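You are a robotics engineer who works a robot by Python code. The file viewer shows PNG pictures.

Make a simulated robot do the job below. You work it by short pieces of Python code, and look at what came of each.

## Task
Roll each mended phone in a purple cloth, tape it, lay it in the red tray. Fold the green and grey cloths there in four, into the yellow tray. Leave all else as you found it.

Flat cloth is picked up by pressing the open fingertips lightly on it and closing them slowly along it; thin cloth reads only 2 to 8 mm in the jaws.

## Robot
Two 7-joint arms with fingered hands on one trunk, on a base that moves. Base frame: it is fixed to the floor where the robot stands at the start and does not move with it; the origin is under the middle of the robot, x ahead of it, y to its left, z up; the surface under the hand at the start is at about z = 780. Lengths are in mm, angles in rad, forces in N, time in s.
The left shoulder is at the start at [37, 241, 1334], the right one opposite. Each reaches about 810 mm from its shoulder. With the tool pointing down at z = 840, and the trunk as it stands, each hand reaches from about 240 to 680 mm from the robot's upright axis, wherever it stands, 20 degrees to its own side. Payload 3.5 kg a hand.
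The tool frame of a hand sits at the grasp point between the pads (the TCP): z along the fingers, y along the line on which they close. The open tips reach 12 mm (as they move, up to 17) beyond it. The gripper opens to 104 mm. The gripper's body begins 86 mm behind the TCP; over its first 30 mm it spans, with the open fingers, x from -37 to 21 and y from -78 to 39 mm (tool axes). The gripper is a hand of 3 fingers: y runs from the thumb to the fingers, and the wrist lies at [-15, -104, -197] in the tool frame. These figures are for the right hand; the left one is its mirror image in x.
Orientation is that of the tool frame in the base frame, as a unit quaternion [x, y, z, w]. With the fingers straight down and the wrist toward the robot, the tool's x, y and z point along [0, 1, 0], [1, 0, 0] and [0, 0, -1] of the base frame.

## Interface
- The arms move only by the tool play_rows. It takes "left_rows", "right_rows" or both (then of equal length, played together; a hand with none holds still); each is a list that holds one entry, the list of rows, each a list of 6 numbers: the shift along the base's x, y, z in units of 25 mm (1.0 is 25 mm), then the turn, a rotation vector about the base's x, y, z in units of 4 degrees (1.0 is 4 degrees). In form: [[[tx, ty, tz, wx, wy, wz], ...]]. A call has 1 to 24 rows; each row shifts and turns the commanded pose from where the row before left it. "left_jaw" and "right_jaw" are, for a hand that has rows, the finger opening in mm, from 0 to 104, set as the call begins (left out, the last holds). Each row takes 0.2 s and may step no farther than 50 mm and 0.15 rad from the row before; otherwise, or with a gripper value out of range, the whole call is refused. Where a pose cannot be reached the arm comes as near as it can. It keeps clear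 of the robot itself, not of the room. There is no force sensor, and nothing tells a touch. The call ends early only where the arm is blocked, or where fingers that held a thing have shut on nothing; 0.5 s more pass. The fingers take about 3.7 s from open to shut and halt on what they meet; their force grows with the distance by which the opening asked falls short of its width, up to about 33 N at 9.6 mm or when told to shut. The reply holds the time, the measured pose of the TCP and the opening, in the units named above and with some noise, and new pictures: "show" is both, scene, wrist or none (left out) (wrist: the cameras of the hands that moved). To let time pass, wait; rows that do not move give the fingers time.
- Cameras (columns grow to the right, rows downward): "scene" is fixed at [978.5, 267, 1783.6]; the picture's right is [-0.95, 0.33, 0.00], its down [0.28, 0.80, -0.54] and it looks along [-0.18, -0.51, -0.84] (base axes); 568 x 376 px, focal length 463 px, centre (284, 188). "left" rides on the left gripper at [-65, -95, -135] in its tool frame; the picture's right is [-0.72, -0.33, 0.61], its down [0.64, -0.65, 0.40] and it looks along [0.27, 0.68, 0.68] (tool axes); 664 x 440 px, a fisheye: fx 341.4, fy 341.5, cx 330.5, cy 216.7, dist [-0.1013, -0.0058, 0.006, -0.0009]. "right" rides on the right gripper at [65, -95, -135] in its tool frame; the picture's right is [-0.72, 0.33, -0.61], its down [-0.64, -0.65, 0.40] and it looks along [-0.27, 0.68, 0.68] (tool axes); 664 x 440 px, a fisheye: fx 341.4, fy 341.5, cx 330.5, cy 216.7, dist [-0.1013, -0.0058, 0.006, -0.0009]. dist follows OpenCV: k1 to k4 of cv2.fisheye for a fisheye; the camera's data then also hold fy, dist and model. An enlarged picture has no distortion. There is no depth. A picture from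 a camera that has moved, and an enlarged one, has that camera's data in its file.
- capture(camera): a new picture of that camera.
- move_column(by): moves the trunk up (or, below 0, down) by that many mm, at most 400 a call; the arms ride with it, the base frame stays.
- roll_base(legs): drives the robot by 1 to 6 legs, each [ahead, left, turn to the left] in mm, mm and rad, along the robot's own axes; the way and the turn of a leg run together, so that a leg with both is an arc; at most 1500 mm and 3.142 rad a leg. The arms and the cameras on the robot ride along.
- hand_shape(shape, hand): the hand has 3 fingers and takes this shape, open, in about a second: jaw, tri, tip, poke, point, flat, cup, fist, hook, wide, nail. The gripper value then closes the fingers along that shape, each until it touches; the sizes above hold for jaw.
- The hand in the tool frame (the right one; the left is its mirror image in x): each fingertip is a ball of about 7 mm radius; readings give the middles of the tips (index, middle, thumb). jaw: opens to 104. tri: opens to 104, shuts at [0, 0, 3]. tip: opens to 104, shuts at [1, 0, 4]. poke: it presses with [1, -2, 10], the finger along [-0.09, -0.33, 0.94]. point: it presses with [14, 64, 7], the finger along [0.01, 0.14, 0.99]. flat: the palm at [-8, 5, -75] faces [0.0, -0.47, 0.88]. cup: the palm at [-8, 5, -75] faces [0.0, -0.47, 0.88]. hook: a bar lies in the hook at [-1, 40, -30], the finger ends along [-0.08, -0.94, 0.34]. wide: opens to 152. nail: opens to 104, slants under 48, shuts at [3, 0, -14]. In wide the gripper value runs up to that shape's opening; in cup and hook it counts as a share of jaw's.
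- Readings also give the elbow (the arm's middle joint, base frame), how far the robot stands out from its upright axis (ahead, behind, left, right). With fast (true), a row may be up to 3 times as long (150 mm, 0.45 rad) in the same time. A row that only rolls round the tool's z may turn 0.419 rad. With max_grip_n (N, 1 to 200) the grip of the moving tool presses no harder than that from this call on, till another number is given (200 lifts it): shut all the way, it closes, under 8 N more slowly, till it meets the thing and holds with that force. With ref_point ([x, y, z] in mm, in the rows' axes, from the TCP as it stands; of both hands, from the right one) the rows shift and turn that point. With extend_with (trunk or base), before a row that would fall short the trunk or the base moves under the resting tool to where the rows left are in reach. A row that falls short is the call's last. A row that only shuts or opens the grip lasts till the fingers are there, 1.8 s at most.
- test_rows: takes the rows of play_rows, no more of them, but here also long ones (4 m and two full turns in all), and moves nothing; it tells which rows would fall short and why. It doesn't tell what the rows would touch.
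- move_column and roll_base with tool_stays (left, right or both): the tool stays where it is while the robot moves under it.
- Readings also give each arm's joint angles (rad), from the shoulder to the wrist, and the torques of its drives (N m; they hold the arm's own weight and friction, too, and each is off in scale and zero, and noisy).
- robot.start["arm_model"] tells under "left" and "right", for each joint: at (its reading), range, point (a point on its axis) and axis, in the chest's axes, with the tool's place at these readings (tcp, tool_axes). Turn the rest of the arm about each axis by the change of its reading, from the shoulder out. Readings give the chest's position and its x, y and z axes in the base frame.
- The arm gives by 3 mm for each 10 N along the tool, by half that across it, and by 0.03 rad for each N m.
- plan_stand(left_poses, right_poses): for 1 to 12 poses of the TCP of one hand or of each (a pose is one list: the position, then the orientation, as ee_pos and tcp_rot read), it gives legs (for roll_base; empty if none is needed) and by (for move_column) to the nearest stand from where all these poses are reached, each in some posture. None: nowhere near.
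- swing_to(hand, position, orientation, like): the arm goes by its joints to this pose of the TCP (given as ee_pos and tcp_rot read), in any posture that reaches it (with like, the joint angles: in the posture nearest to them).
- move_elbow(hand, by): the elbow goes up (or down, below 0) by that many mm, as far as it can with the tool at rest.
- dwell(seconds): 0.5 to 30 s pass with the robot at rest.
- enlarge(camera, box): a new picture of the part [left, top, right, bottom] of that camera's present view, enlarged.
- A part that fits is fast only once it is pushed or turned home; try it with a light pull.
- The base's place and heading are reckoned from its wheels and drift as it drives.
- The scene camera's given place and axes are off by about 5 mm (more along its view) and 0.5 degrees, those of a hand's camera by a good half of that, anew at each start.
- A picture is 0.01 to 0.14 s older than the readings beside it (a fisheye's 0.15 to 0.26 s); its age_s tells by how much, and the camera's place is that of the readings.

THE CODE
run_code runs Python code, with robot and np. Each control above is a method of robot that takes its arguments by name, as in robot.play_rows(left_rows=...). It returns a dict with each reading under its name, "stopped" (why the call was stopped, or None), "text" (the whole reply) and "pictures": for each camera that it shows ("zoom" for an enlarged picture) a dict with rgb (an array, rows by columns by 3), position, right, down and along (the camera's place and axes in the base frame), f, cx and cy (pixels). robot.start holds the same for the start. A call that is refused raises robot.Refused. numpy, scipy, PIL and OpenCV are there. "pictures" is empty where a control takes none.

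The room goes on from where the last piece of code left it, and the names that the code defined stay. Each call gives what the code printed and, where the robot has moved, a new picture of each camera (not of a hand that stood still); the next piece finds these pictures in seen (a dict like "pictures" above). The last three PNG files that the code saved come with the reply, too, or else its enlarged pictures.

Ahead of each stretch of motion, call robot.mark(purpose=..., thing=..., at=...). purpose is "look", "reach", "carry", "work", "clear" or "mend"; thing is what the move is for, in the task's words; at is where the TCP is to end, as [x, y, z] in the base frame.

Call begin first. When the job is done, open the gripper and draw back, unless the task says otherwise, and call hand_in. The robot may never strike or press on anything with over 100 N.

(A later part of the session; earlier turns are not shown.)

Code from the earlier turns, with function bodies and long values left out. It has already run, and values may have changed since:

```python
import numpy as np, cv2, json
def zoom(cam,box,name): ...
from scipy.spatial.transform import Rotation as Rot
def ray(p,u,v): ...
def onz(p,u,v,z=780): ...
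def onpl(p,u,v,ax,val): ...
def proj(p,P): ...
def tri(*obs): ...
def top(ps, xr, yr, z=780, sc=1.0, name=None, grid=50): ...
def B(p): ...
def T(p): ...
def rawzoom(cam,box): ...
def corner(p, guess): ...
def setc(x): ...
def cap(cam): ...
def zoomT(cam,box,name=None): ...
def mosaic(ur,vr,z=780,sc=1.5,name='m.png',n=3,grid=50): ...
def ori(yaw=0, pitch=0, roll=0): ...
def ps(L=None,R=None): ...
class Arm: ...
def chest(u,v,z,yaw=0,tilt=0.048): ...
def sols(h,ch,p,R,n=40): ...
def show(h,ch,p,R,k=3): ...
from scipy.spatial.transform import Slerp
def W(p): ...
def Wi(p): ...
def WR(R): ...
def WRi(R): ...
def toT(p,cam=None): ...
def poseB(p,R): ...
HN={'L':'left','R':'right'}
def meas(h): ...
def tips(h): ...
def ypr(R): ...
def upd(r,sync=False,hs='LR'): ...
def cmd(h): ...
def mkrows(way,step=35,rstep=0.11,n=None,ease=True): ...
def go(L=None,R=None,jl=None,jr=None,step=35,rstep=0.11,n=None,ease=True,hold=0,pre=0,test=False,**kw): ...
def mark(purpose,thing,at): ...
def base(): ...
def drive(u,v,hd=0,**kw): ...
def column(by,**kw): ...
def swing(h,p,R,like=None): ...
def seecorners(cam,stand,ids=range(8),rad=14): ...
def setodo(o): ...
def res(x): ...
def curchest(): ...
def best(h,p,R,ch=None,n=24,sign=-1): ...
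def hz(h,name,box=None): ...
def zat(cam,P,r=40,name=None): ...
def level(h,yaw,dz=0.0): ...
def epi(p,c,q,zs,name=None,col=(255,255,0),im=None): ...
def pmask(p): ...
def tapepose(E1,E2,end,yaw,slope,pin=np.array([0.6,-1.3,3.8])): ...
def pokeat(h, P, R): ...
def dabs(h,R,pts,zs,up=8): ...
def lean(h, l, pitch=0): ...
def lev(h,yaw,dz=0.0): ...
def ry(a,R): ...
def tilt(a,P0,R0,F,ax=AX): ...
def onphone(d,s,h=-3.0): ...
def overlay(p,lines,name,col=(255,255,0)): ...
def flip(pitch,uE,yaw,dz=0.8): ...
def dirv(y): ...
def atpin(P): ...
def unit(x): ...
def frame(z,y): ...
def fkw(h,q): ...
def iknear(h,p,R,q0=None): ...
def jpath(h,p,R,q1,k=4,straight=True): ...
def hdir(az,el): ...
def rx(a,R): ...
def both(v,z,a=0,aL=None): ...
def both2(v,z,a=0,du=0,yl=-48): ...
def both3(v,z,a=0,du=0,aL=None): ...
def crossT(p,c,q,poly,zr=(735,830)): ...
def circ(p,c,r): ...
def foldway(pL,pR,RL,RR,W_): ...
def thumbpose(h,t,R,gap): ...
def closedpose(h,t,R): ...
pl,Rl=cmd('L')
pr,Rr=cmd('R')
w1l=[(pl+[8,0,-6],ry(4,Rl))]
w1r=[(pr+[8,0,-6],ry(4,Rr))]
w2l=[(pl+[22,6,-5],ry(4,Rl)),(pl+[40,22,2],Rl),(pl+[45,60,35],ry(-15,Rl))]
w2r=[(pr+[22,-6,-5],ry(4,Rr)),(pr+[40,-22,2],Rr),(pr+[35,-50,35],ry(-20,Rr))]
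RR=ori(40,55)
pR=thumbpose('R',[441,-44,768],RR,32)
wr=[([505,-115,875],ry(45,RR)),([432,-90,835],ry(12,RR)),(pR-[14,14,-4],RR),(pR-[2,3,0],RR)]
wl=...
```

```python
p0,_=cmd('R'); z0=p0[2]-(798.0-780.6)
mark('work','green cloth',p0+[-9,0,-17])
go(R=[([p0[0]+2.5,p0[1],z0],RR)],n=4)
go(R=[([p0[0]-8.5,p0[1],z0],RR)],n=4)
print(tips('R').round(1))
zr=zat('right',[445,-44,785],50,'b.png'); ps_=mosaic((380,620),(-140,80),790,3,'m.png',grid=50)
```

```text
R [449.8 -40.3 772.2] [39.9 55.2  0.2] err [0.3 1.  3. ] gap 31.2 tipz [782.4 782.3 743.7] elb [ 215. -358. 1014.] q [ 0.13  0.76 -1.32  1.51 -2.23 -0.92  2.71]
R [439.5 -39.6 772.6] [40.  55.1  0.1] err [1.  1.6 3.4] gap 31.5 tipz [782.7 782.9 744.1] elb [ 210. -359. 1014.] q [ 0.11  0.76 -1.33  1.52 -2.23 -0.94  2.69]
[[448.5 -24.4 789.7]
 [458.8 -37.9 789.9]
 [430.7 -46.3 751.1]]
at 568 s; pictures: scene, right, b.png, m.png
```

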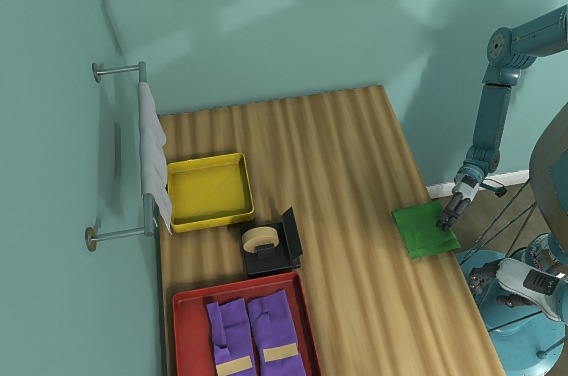

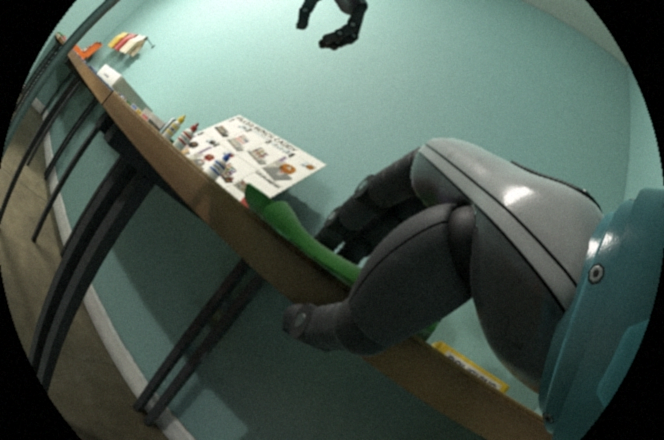

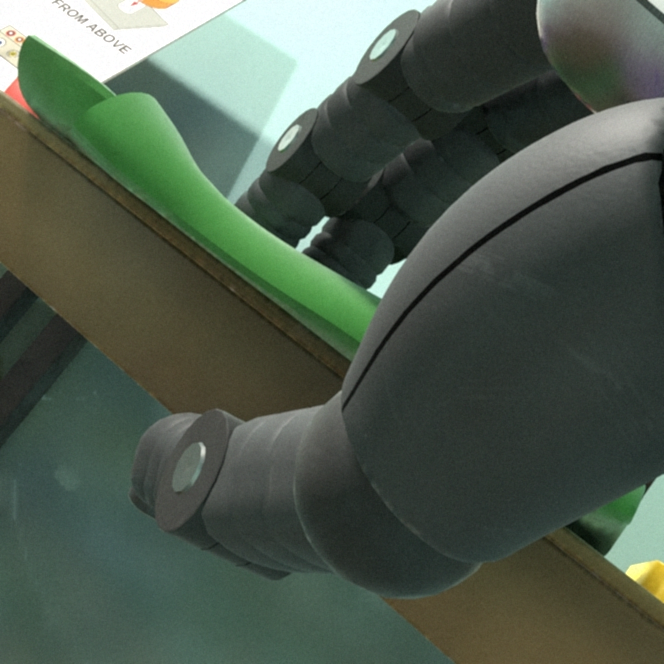

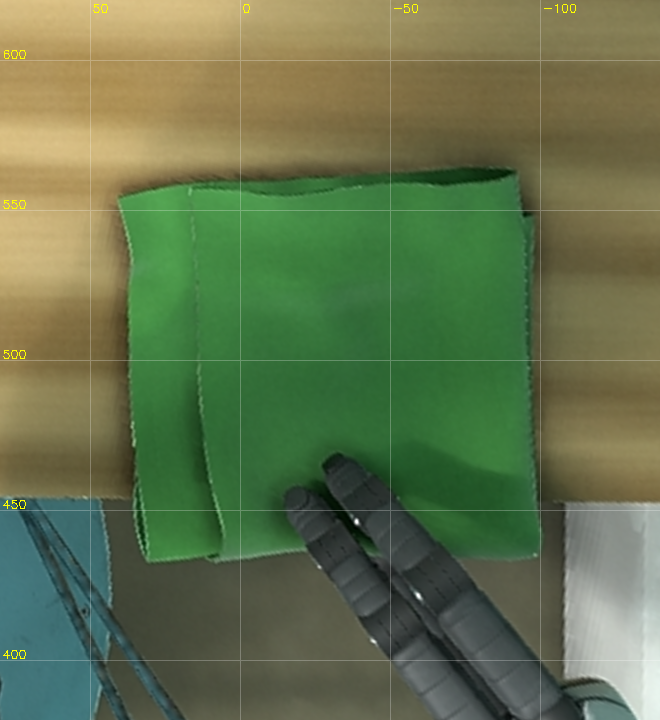

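```python
p0,_=cmd('R'); offR=np.array([0.5,1.4,2.2])
pR=np.array([440,-46,767.])+23.5*RR[:,1]-3*RR[:,2]-offR
cR=np.array([448,-44,791.5])+4.4*RR[:,1]-4*RR[:,2]-offR
mark('reach','green cloth',cR)
go(R=[(p0+[0,0,12],RR),(pR+[0,0,1],RR)],n=4)
go(R=[(np.r_[pR[0]-2.5,(pR[1]+cR[1])/2,cR[2]+1],RR),(cR,RR)],n=6,jr=0,hold=3,max_grip_n=20)
print(tips('R').round(1))
zr=zat('right',[445,-44,785],50,'b.png'); zs=zat('scene',[490,-35,785],75,'c.png')
```

```text
R [448.  -38.9 788.8] [39.9 55.   0.4] err [0.  1.4 2. ] gap 30.6 tipz [798.9 799.  760.3] elb [ 212. -367. 1022.] q [ 0.11  0.8  -1.31  1.61 -2.2  -0.88  2.66]
R [444.3 -44.8 796.7] [39.7 54.7  0.5] err [-2.7  1.1  1.5] gap 0.0 tipz [791.2 785.9 778.6] elb [ 210. -376. 1029.] q [ 0.1   0.84 -1.31  1.66 -2.18 -0.88  2.65]
[[443.  -35.8 798.2]
 [452.2 -49.6 792.9]
 [440.2 -43.8 785.6]]
at 571 s; pictures: scene, right, b.png, c.png
```

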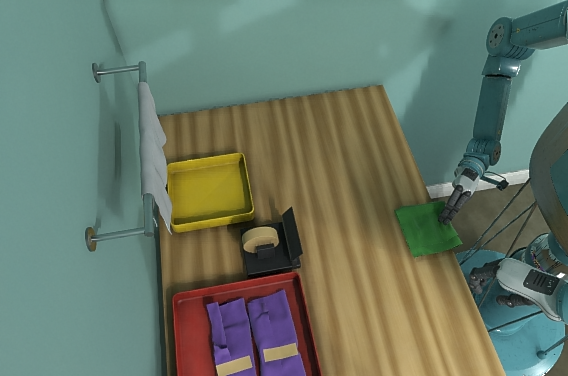

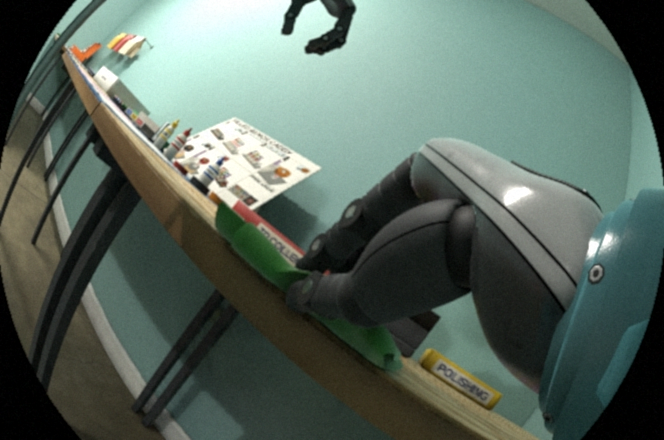

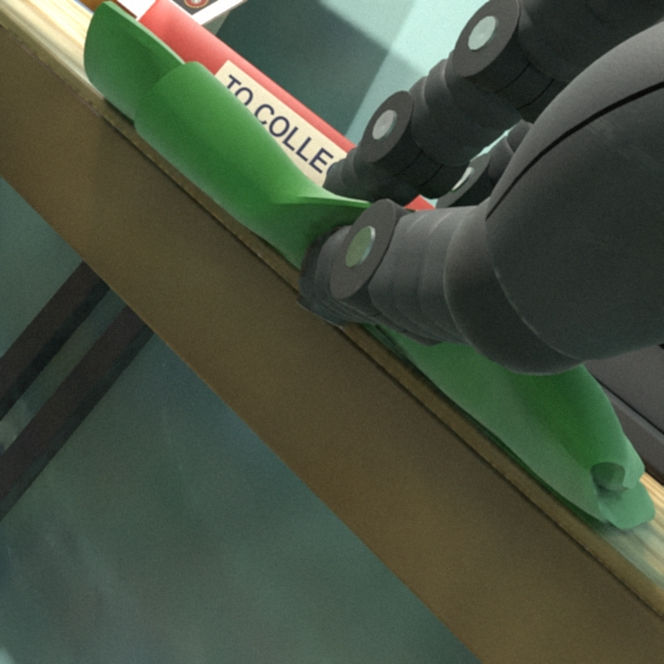

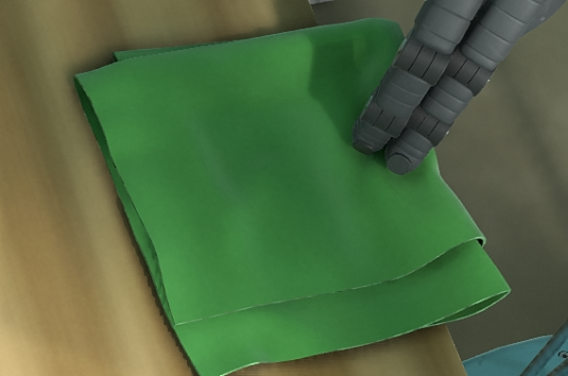

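```python
p0,_=cmd('R')
wr=[(p0+[-1,0,14],ry(3,RR)),([470,-47,865],ry(18,RR)),([530,-55,925],ry(30,RR)),([620,-90,1010],ry(30,RR)),([680,-120,1075],ry(25,RR))]
if go(R=wr,test=True,step=20,rstep=.08):
    mark('carry','green cloth',[953,-253,824])
    go(R=wr[:3],step=18,rstep=.08)
    zr=zat('right',[540,-40,870],80,'b.png'); zs=zat('scene',[540,-35,860],90,'c.png'); zl=zat('left',[540,-35,860],110,'a.png')
print(ps(R=[([1022,-253,897],ry(20,RR)),([953,-253,824],ry(35,RR))]))
```

```text
21 rows: every row is in reach
R [530.1 -54.3 927.2] [24.9 29.7 21.8] err [0.1 0.7 2.2] gap 0.0 tipz [919.6 913.1 912. ] elb [ 272. -436. 1125.] q [ 0.55  1.16 -1.23  2.24 -0.5  -0.35  1.76]
legs: [[225.0, -150.0, 0.0]]
by: -100.0
at 575 s; pictures: scene, right, b.png, c.png, a.png
```

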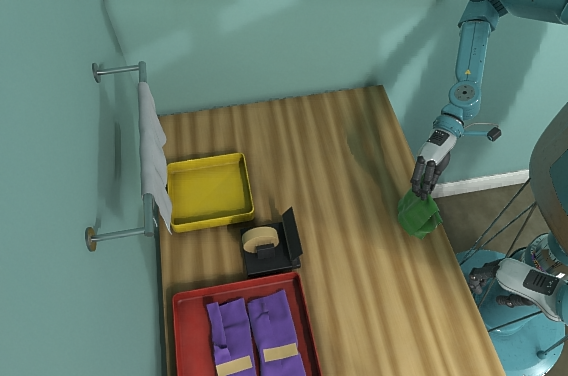

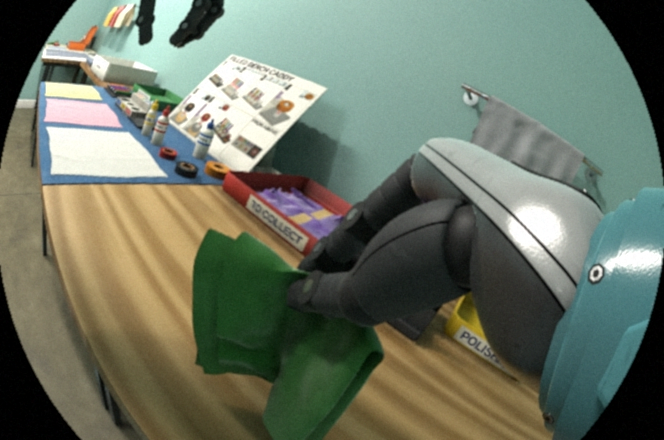

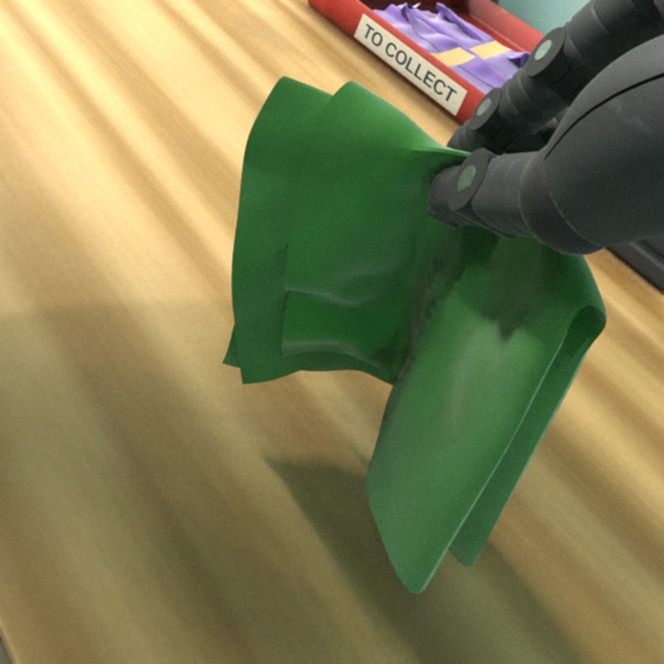

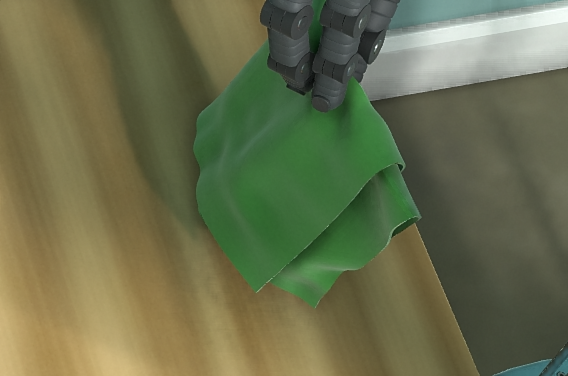

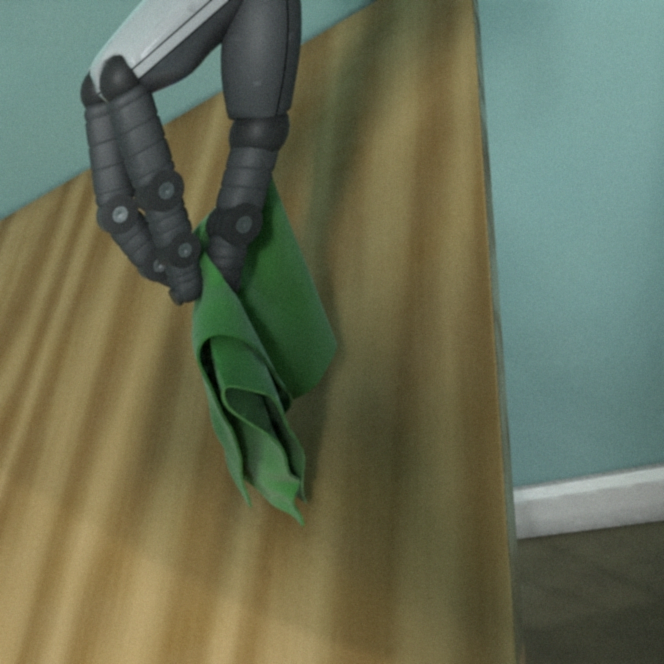

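```python
wr=[([640,-130,1030],ry(22,RR)),([770,-235,1140],ry(10,RR))]
wl=[([570,210,1060],ori(-45,15)),([615,215,1105],ori(-40,20))]
if go(L=wl,R=wr,test=True,step=28):
    go(L=wl,R=wr,step=28)
    drive(262,72,0)
```

```text
15 rows: every row is in reach
L [ 613.6  215.4 1106.8] [-39.9  20.    0.3] err [-1.4  0.4  1.8] gap 24.6 tipz [1102.2 1102.3 1090.4] elb [ 359.  520. 1100.] q [ 0.79  0.81 -0.48  2.27  1.   -1.25  0.31]
R [ 770.2 -233.9 1142.5] [32.4 47.1  9.3] err [0.2 1.1 2.5] gap 0.0 tipz [1135.4 1131.  1124.9] elb [ 342. -436. 1217.] q [ 1.39  1.16 -1.36  1.44 -0.2   0.42  1.75]
L [ 730.9  212.2 1106.9] [-40.3  19.9   0.4] err [0. 0. 0.] gap 24.6 tipz [1102.2 1102.4 1090.6] elb [ 477.  518. 1101.] q [ 0.79  0.81 -0.48  2.27  1.   -1.25  0.31]
R [ 884.7 -237.8 1141.7] [32.3 46.9  9.6] err [0. 0. 0.] gap 0.0 tipz [1134.6 1130.2 1124.1] elb [ 455. -437. 1217.] q [ 1.39  1.16 -1.36  1.44 -0.2   0.43  1.75]
base [262.276  70.754  -0.004] chest [ 296.   70. 1253.] [0.9851, -0.1445, -0.0937]
at 580 s; pictures: scene, right, left
```

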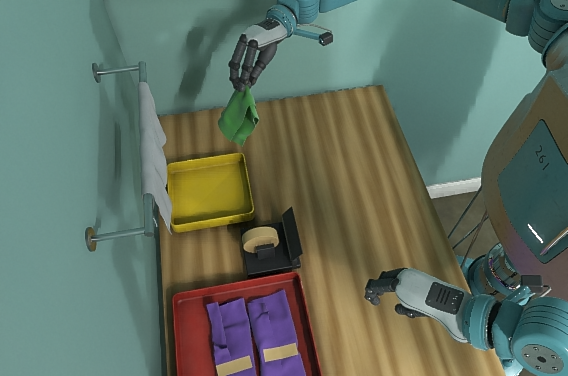

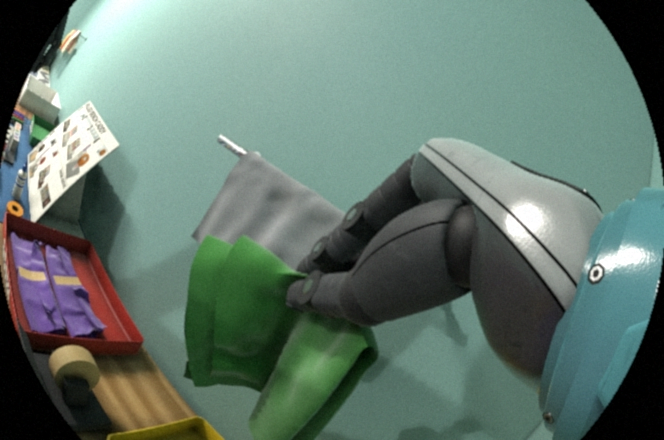

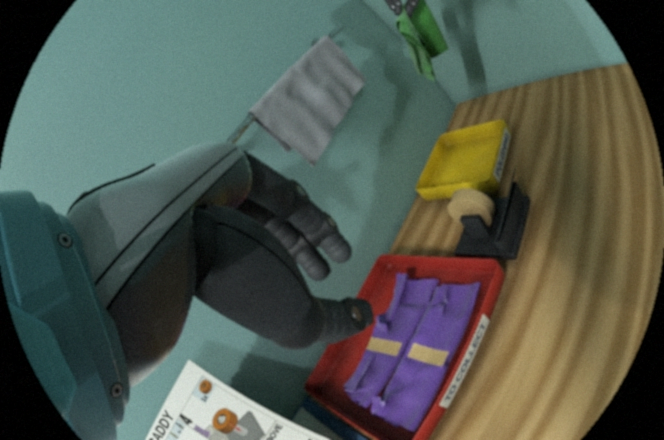

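```python
column(-170)
s=cap('scene'); r_=cap('right'); l=cap('left')
rim=[[895,-340,820],[1090,-340,820],[1090,-143,820],[895,-143,820],[895,-340,820]]
overlay(r_,[rim],'b.png'); 
zs=zat('scene',[970,-241,830],150); overlay(zs,[rim],'c.png')
zl=zat('left',[950,-241,860],190); overlay(zl,[rim],'a.png')
```

```text
L [729.6 212.7 938.2] [-40.2  20.    0.5] err [0. 0. 0.] gap 24.6 tipz [933.6 933.7 921.8] elb [507. 542. 938.] q [ 0.88  0.92 -0.44  2.49  1.   -1.26  0.46]
R [ 883.4 -237.8  973.3] [32.4 46.9  9.5] err [0. 0. 0.] gap 0.0 tipz [966.2 961.8 955.7] elb [ 459. -459. 1043.] q [ 1.34  1.33 -1.16  1.7  -0.28  0.35  1.83]
chest [ 351.   69. 1083.] [0.959, -0.1407, -0.2462] [-177.0, 577.0]
at 584 s; pictures: scene, right, left, b.png, c.png, a.png
```

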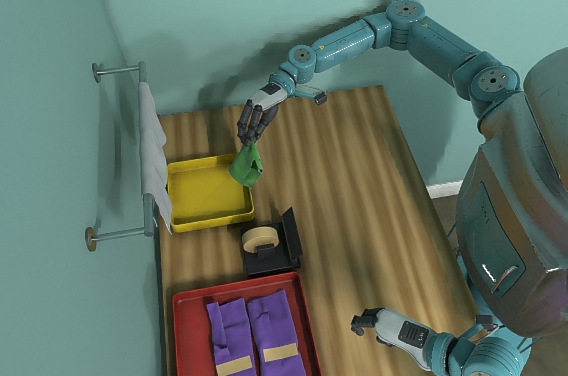

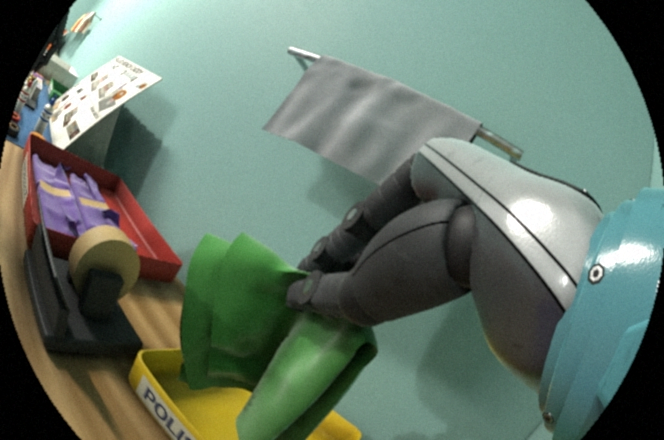

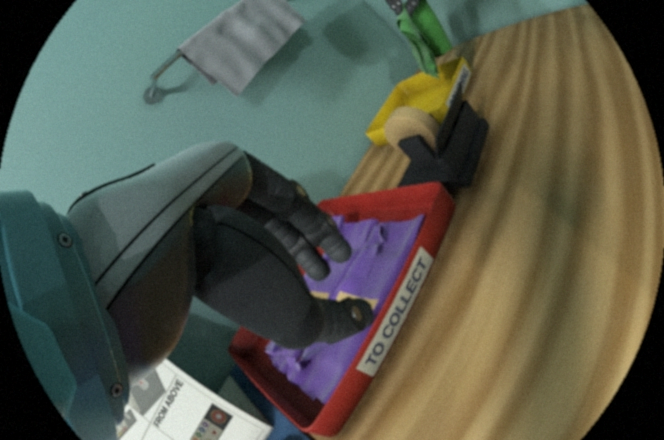

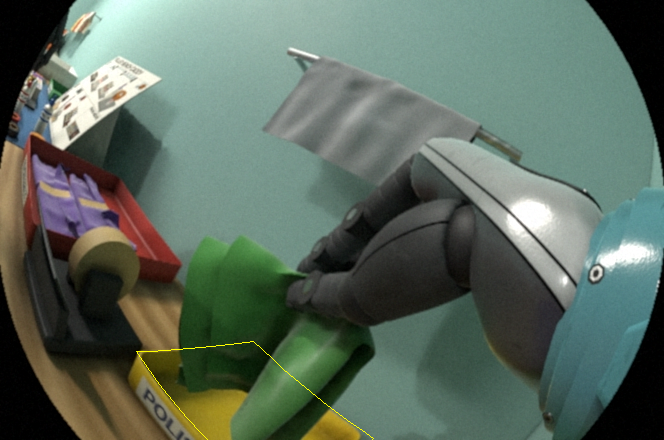

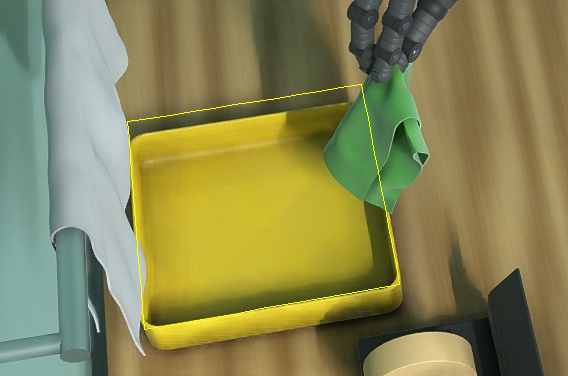

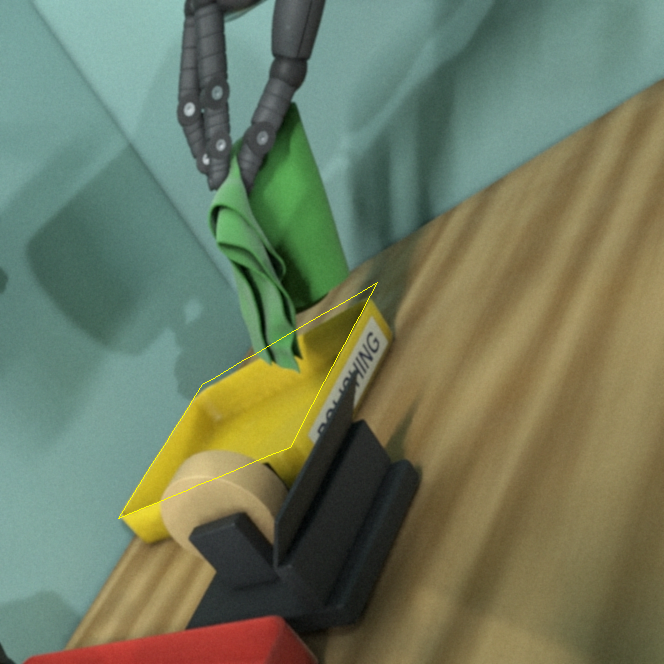

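```python
zs=zat('scene',[880,-225,910],70,'c.png'); zl=zat('left',[880,-225,910],85,'a.png'); zr=zoomT('right',[160,220,400,440],'b.png')
RRc=RR
wr=[([980,-243,965],ry(5,RR)),([1038,-243,935],ry(0,RR)),([1032,-243,898],ry(0,RR)),([985,-243,876],ry(8,RR)),([955,-243,848],ry(20,RR)),([946,-243,826],ry(32,RR))]
go(R=wr,test=True,step=20)
```

```text
19 rows: every row is in reach
at 585 s; pictures: scene, c.png, a.png, b.png
```

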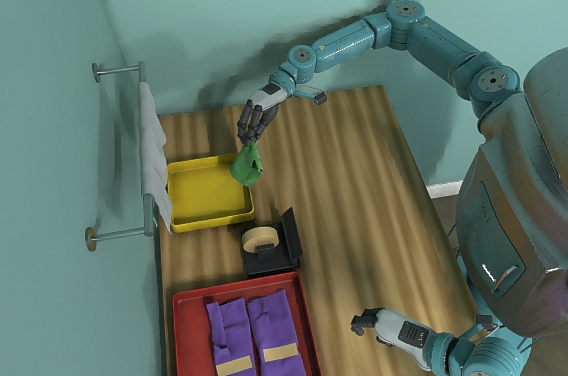

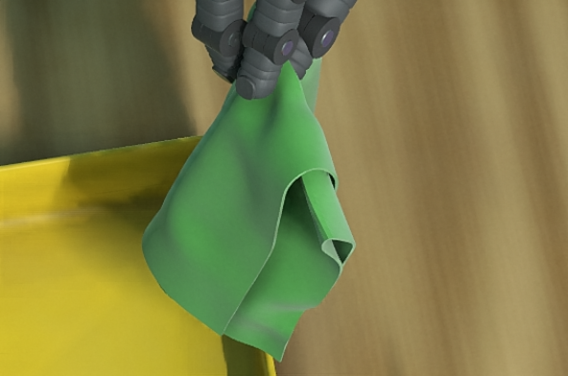

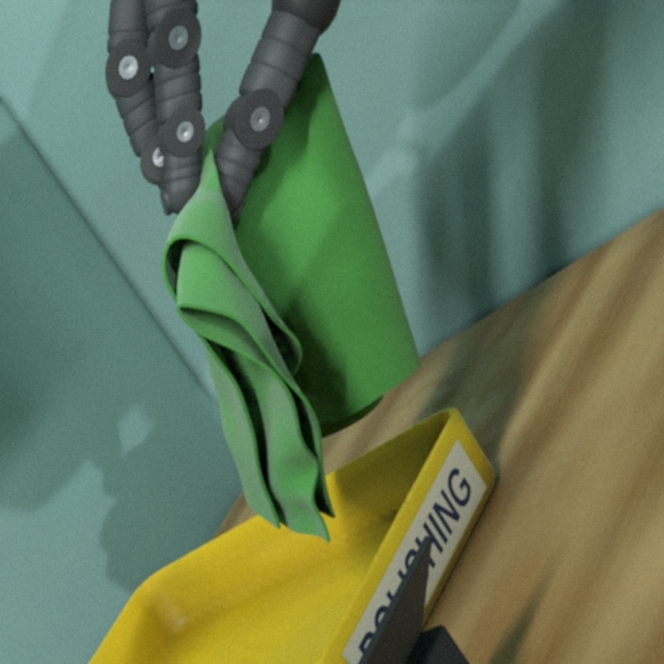

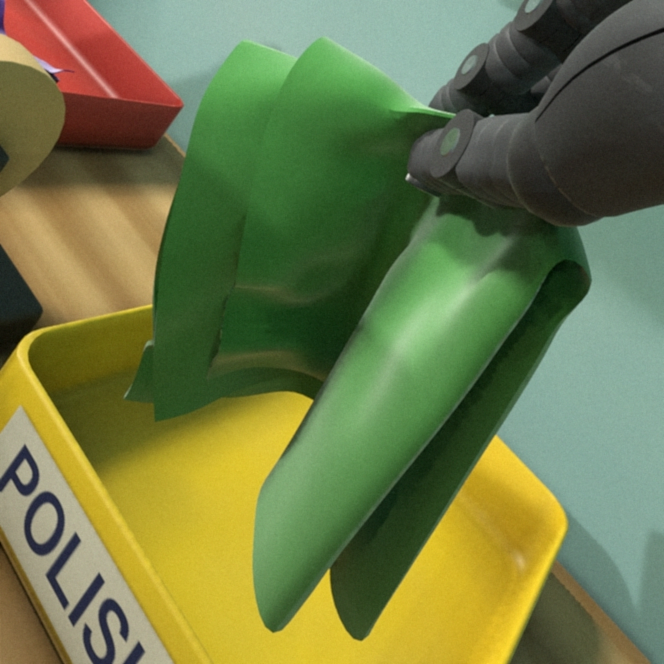

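```python
p,_=meas('R')
for nm,o in [('L3 corner',[(zs,281,361),(zl,328,540),(zr,125,398)]),('L4 corner',[(zs,222,334),(zl,278,527)]),('L2 corner',[(zl,334,517),(zr,157,420)]),('f12',[(zl,418,368),(zr,272,630)]),('f34',[(zl,380,400),(zr,360,637)]),('closed',[(zl,318,55),(zr,585,275)]),('spine left',[(zs,342,262),(zl,178,306),(zr,243,41)])]:
    X,e=tri(*o); print(nm,X-p,e)
```

```text
L3 corner [   7.4708   44.5601 -129.1   ] [0.8, 0.6, 0.6]
L4 corner [  27.6708   36.6601 -117.1   ] [0.1, 0.1]
L2 corner [   9.0708   31.8601 -126.5   ] [0.2, 0.2]
f12 [ -11.6292  -32.4399 -114.3   ] [0.1, 0.1]
f34 [  16.3708  -47.3399 -122.4   ] [0.3, 0.3]
closed [-30.7292 -45.4399  -3.7   ] [0.4, 0.4]
spine left [-13.6292  72.4601 -21.    ] [5.5, 2.5, 4.4]
at 585 s; pictures: none, as the robot has not moved
```

```python
wr=[([985,-240,965],ry(4,RR)),([1042,-240,938],ry(0,RR)),([1038,-240,912],ry(0,RR)),([1004,-240,890],ry(0,RR)),([968,-241,862],ry(6,RR)),([946,-242,834],ry(22,RR))]
if go(R=wr,test=True,step=17):
    mark('carry','green cloth',wr[-1][0])
    go(R=wr[:2],step=22); go(R=wr[2:],step=14)
    zs=zat('scene',[985,-231,800],100,'c.png'); zr=zat('right',[990,-231,800],95,'b.png')
```

```text
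21 rows: every row is in reach
R [1042.6 -240.1  937.6] [40.2 55.1 -0. ] err [ 0.6 -0.1 -0.4] gap 0.0 tipz [933.3 927.4 921.5] elb [ 612. -334.  998.] q [ 1.44  0.65 -1.02  0.59 -0.3   0.83  1.43]
R [ 947.  -242.5  833.3] [27.4 36.6 17.3] err [ 1.  -0.5 -0.7] gap 0.0 tipz [827.8 819.3 819. ] elb [ 538. -406.  988.] q [ 1.28  0.97 -1.24  1.14 -0.34  0.57  1.79]
at 591 s; pictures: scene, right, c.png, b.png
```

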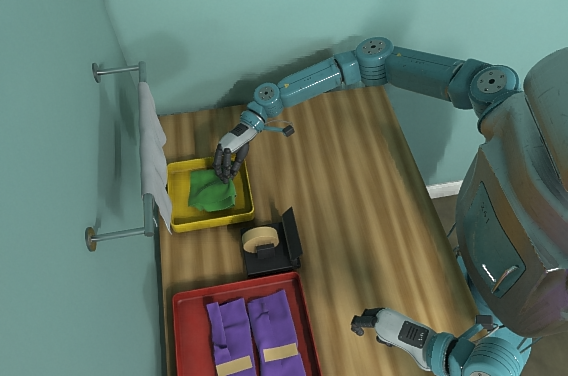

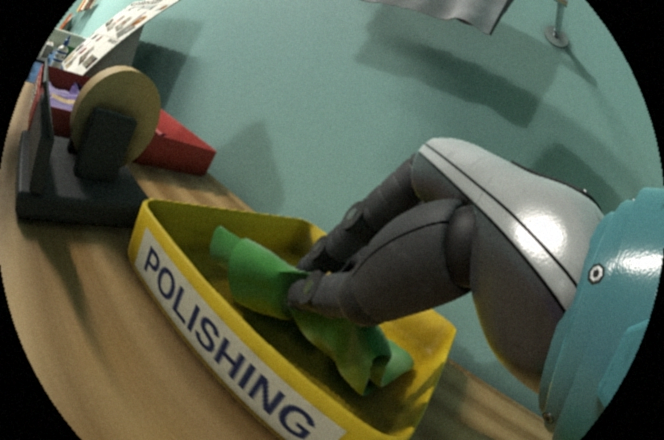

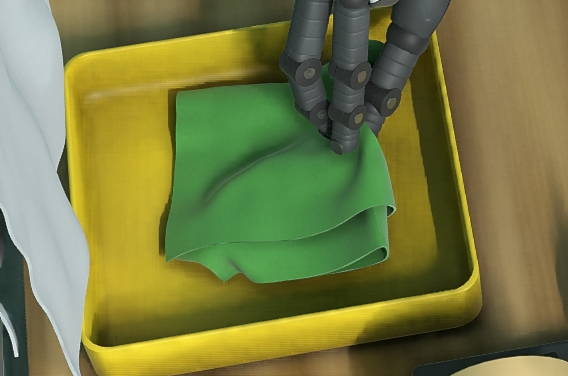

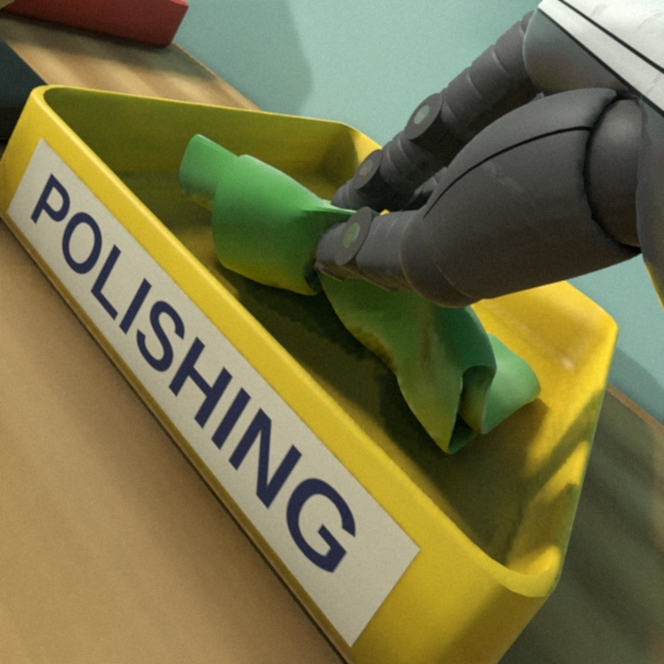

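```python
R2=ry(26,RR)
go(R=[([939,-242,828],R2)],n=2)
mark('clear','green cloth',[900,-255,890])
go(R=[([929,-248,836],R2),([915,-258,860],R2),([895,-255,900],ry(15,RR))],jr=24,pre=4,step=13)
zs=zat('scene',[985,-231,800],100,'c.png'); zr=zat('right',[990,-231,800],95,'b.png'); ps_=mosaic((870,1110),(-350,-110),792,3,'m.png',grid=50)
```

```text
R [ 939.7 -241.9  827.4] [26.1 32.9 19.6] err [ 0.7  0.1 -0.6] gap 0.0 tipz [821.7 812.8 813.6] elb [ 539. -409.  995.] q [ 1.33  0.99 -1.31  1.16 -0.37  0.57  1.89]
R [ 896.1 -255.6  899.5] [30.2 42.7 13. ] err [ 1.1 -0.6 -0.5] gap 24.3 tipz [903.8 900.9 875.8] elb [ 477. -448. 1017.] q [ 1.21  1.24 -1.13  1.51 -0.23  0.47  1.71]
at 595 s; pictures: scene, right, c.png, b.png, m.png
```

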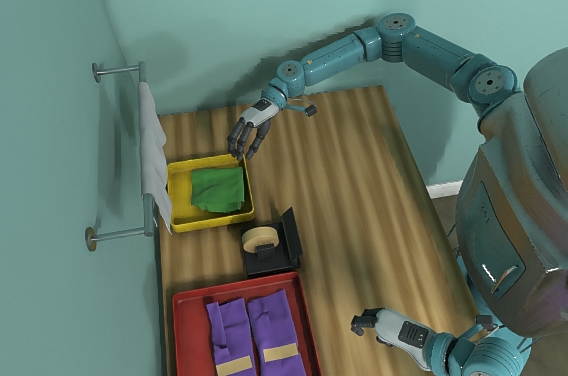

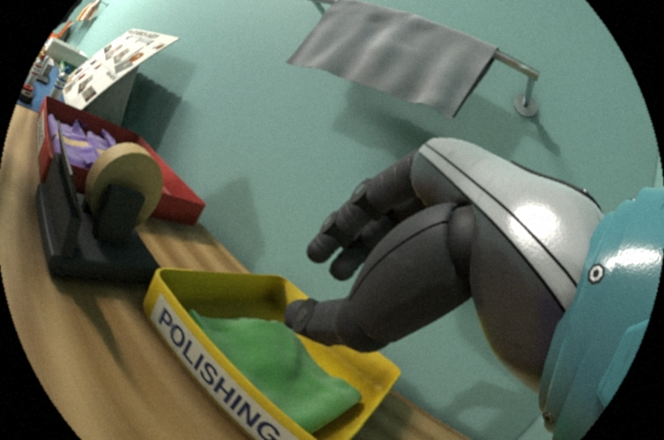

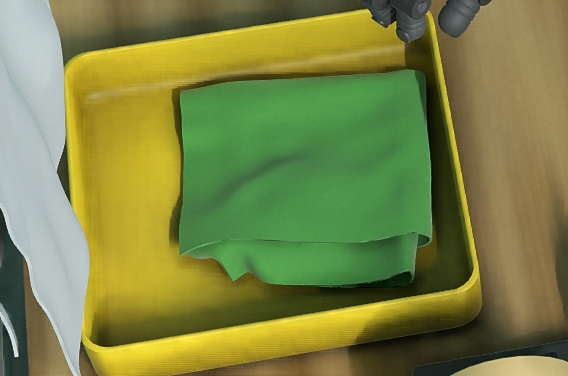

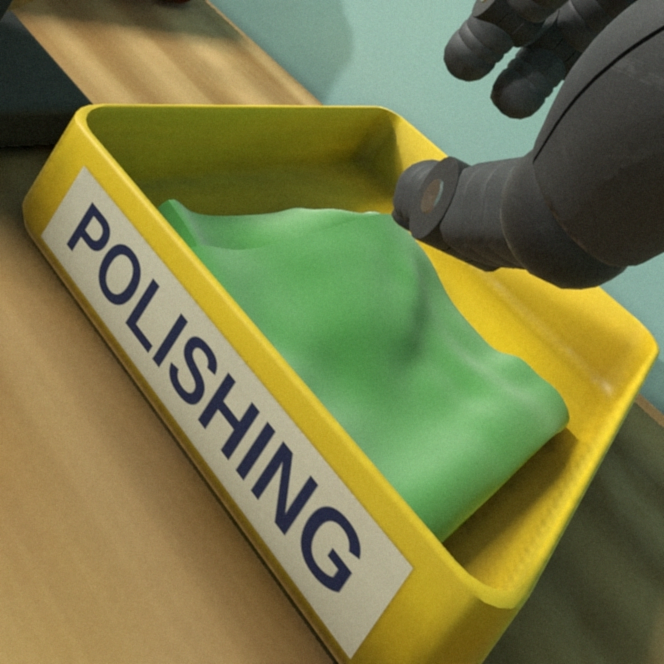

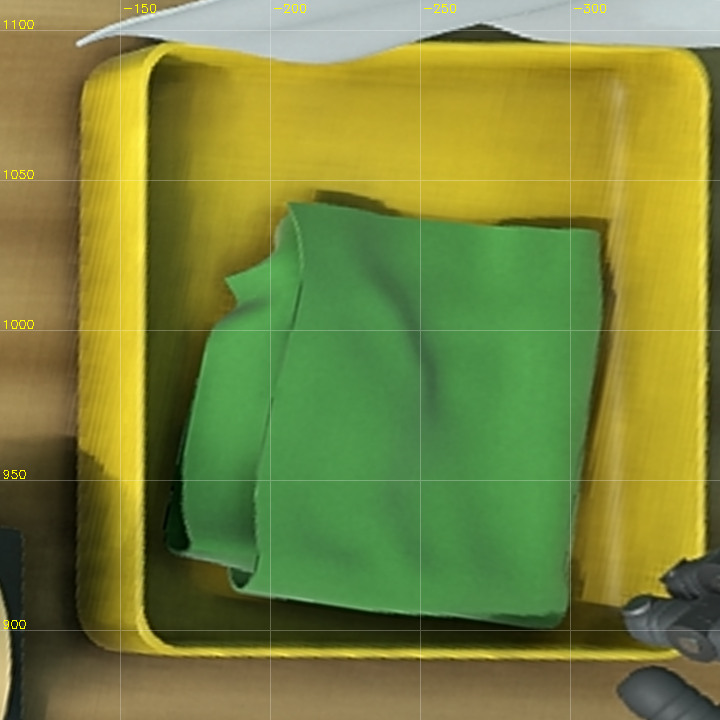

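```python
zr=zat('right',[1020,-215,800],60,'b.png'); zl=zat('left',[985,-231,810],90,'a.png'); zs=zat('scene',[1015,-205,800],45,'c.png')
```

```text
at 595 s; pictures: b.png, a.png, c.png
```

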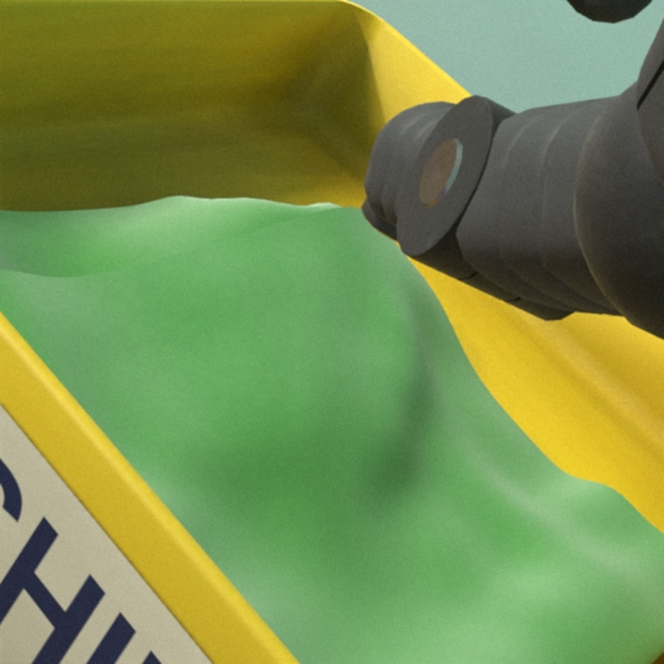

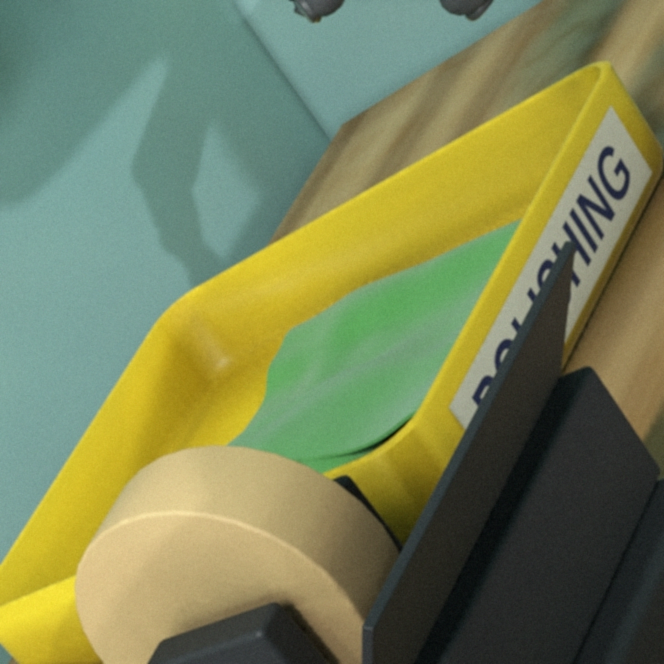

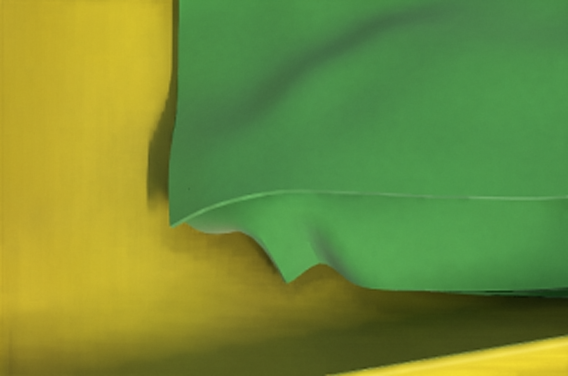

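```python
zr=zoomT('right',[270,0,550,140],'b.png'); zl=zoomT('left',[130,0,320,110],'a.png'); zs=zoomT('scene',[70,50,240,260],'c.png')
```

```text
at 595 s; pictures: b.png, a.png, c.png
```

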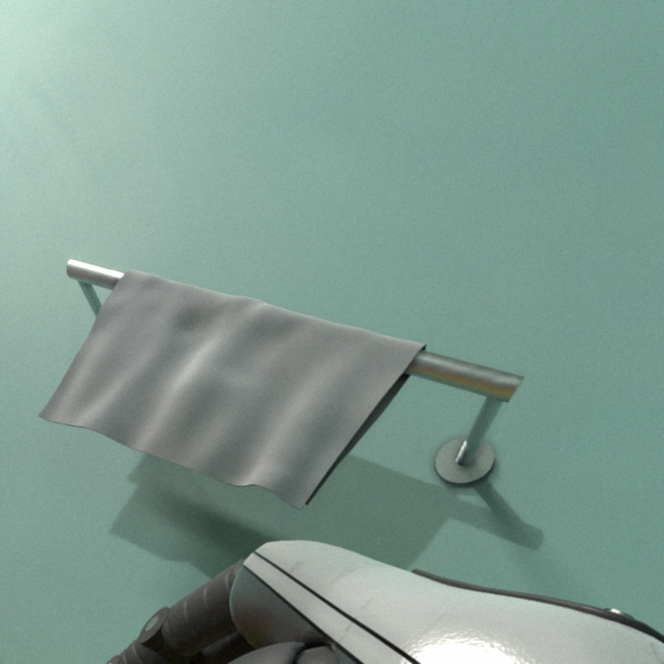

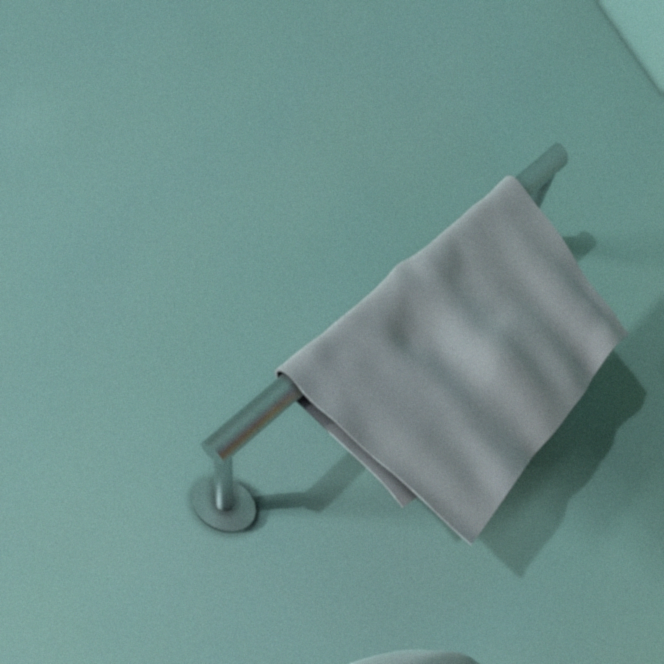

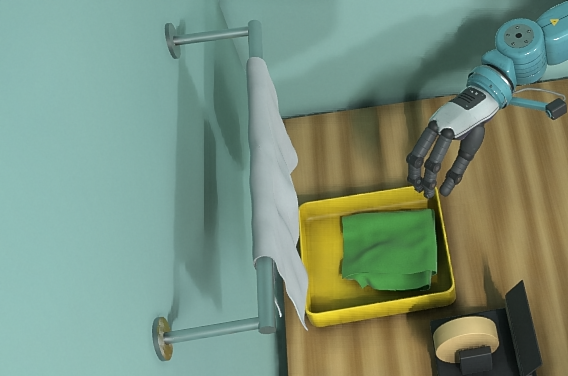

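```python
for nm,o in [('FBL',[(zr,38,415),(zl,471,543),(zs,309,331)]),('FBR',[(zr,303,507),(zl,627,332)]),('BBL',[(zl,402,506),(zs,279,316)]),
             ('railL',[(zr,68,267),(zl,209,452),(zs,267,330)]),('railR',[(zr,519,388),(zl,561,152),(zs,254,22)]),('topR',[(zr,426,345),(zl,512,177)]),('topL',[(zr,128,271),(zl,279,371)])]:
    print(nm,tri(*o))
z1=zat('left',[1060,0,1125],85,'a.png'); z2=zat('right',[1060,-232,1125],85,'b.png'); z3=zat('scene',[1060,0,1125],50,'c.png')
```

```text
FBL (array([1051. ,    5. , 1050.9]), [2.8, 1.8, 2.1])
FBR (array([1054.4, -225. , 1068.6]), [2.6, 2.6])
BBL (array([1069.9,    9.4, 1094.6]), [0.7, 0.7])
railL (array([1060.9,   71.1, 1182. ]), [2.6, 2.1, 1.9])
railR (array([1059.1, -292.2, 1181.4]), [2.5, 2.1, 1.2])
topR (array([1052.5, -233.7, 1187. ]), [2.6, 2.6])
topL (array([1054.1,    4.6, 1187.5]), [1.8, 1.8])
at 595 s; pictures: a.png, b.png, c.png
```

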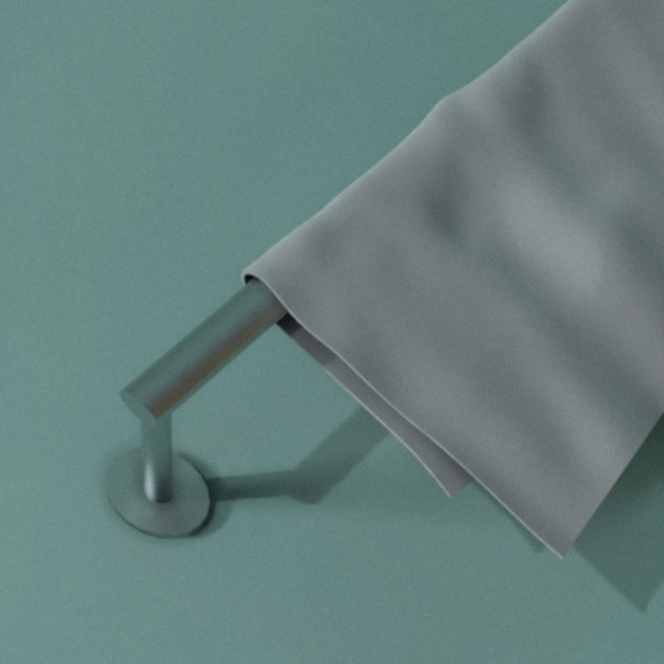

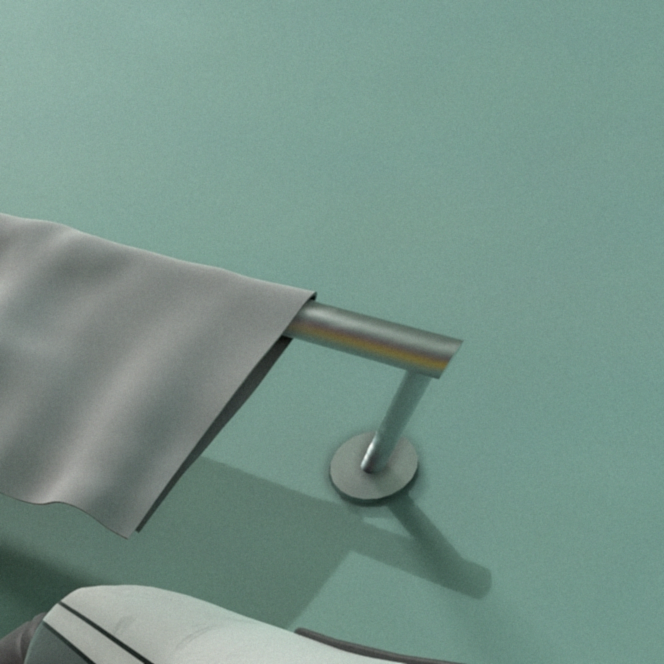

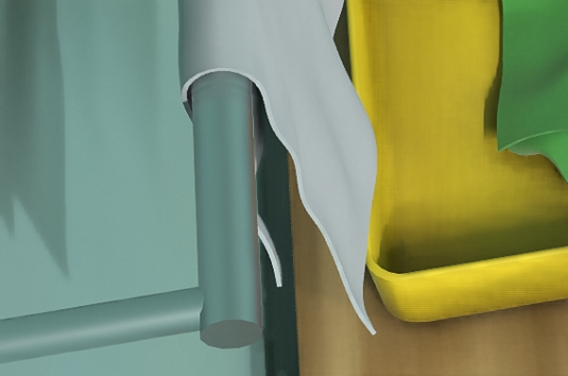

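```python
GL=frame(hdir(-56,14),hdir(34,0)); GR=frame(hdir(56,14),hdir(-34,0))
print(GL.round(2),GR.round(2))
def fing(h,f,R,gap=20):
    return np.array(f,float)-(gap/2+7.5)*R[:,1]-4*R[:,2]
preL=fing('L',[1058,36,1148],GL); preR=fing('R',[1058,-264,1148],GR)
inL=fing('L',[1061,-7,1151],GL); inR=fing('R',[1061,-222,1151],GR)
print(preL,preR,inL,inR)
def mid(a,b,s=.5): return Slerp([0,1],Rot.from_matrix([a,b]))(s).as_matrix()
wl=[([850,150,1030],mid(cmd('L')[1],GL)),(preL+[-45,15,-25],GL),(preL,GL),(inL,GL)]
wr=[([930,-275,1010],mid(cmd('R')[1],GR)),(preR+[-45,-15,-25],GR),(preR,GR),(inR,GR)]
go(L=wl,R=wr,test=True)
for h,p,R_ in (('L',inL,GL),('R',inR,GR)):
    for x in sols(HN[h],curchest(),p,R_,16)[:6]: print(h,round(x[0],2),x[1].round(2),x[2].round())
```

```text
[[ 0.14  0.83  0.54]
 [-0.2   0.56 -0.8 ]
 [-0.97  0.    0.24]] [[-0.14  0.83  0.54]
 [-0.2  -0.56  0.8 ]
 [ 0.97  0.    0.24]]
[1041.3215   29.4318 1147.0323] [1041.3215 -257.4318 1147.0323] [1044.3215  -13.5682 1150.0323] [1044.3215 -215.4318 1150.0323]
22 rows: every row is in reach
L 0.45 [ 1.99  0.04 -1.86  1.04 -0.19 -0.73 -2.52] [ 671.  294. 1121.]
L 0.16 [ 1.35 -0.24 -0.48  1.04 -0.4  -0.44  2.39] [642. 225. 970.]
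L 0.14 [ 1.34 -0.26 -0.44  1.04 -0.4  -0.44  2.34] [640. 220. 968.]
L 0.08 [ 1.66  0.03 -1.23  1.04  2.78  0.62  0.07] [ 672.  292. 1040.]
L 0.03 [ 1.3  -0.37 -0.24  1.04 -0.34 -0.39  2.04] [627. 194. 964.]
R 1.19 [ 1.49  0.8  -0.95  1.25  1.13 -0.08  1.81] [ 588. -373. 1021.]
R 1.11 [ 1.35  0.71 -0.65  1.25  1.28 -0.23  1.46] [ 594. -355.  990.]
R 1.08 [ 1.33  0.68 -0.59  1.25  1.28 -0.26  1.42] [ 595. -350.  984.]
R 1.04 [ 1.52  0.82 -1.    1.25  1.01 -0.06  1.96] [ 587. -375. 1026.]
R 1.0 [ 1.38  0.73 -0.71  1.25 -1.86  0.19 -1.64] [ 592. -359.  997.]
R 0.86 [ 1.22  0.46 -0.19  1.25  1.16 -0.5   1.19] [ 610. -303.  949.]
at 595 s; pictures: scene
```

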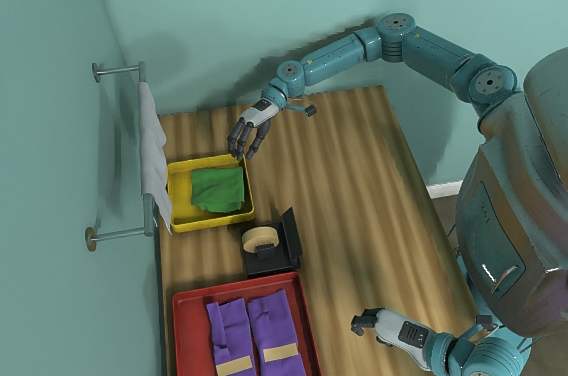

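```python
mark('reach','grey cloth',inR)
wl=[([850,150,1030],mid(cmd('L')[1],GL)),(preL+[-50,15,-28],GL),(preL+[-8,2,-8],GL)]
wr=[([930,-275,1010],mid(cmd('R')[1],GR)),(preR+[-50,-15,-28],GR),(preR+[-8,-2,-8],GR)]
go(L=wl,R=wr,jl=20,jr=20,step=30)
print(tips('L').round(1),tips('R').round(1))
z1=zat('left',[1060,10,1150],60,'a.png'); z2=zat('right',[1060,-238,1150],60,'b.png'); z3=zoomT('scene',[70,50,240,260],'c.png')
```

```text
L [1034.    30.5 1138.3] [  33.9    0.1 -104.2] err [ 0.7 -0.9 -0.7] gap 18.0 tipz [1137.8 1121.4 1131.8] elb [631. 246. 936.] q [ 1.23 -0.17 -0.4   1.24 -0.21 -0.47  2.13]
R [1034.5 -258.7 1138.7] [-33.7  -0.1 104.2] err [ 1.1  0.7 -0.3] gap 19.5 tipz [1138.7 1122.2 1132.2] elb [ 568. -397. 1044.] q [ 1.6   0.92 -1.2   1.22  0.5   0.09  2.61]
[[1049.5   38.5 1144.8]
 [1051.9   33.7 1128.4]
 [1021.    18.8 1138.8]] [[1050.1 -266.8 1145.7]
 [1052.4 -262.8 1129.2]
 [1021.6 -246.3 1139.2]]
at 599 s; pictures: scene, right, left, a.png, b.png, c.png
```

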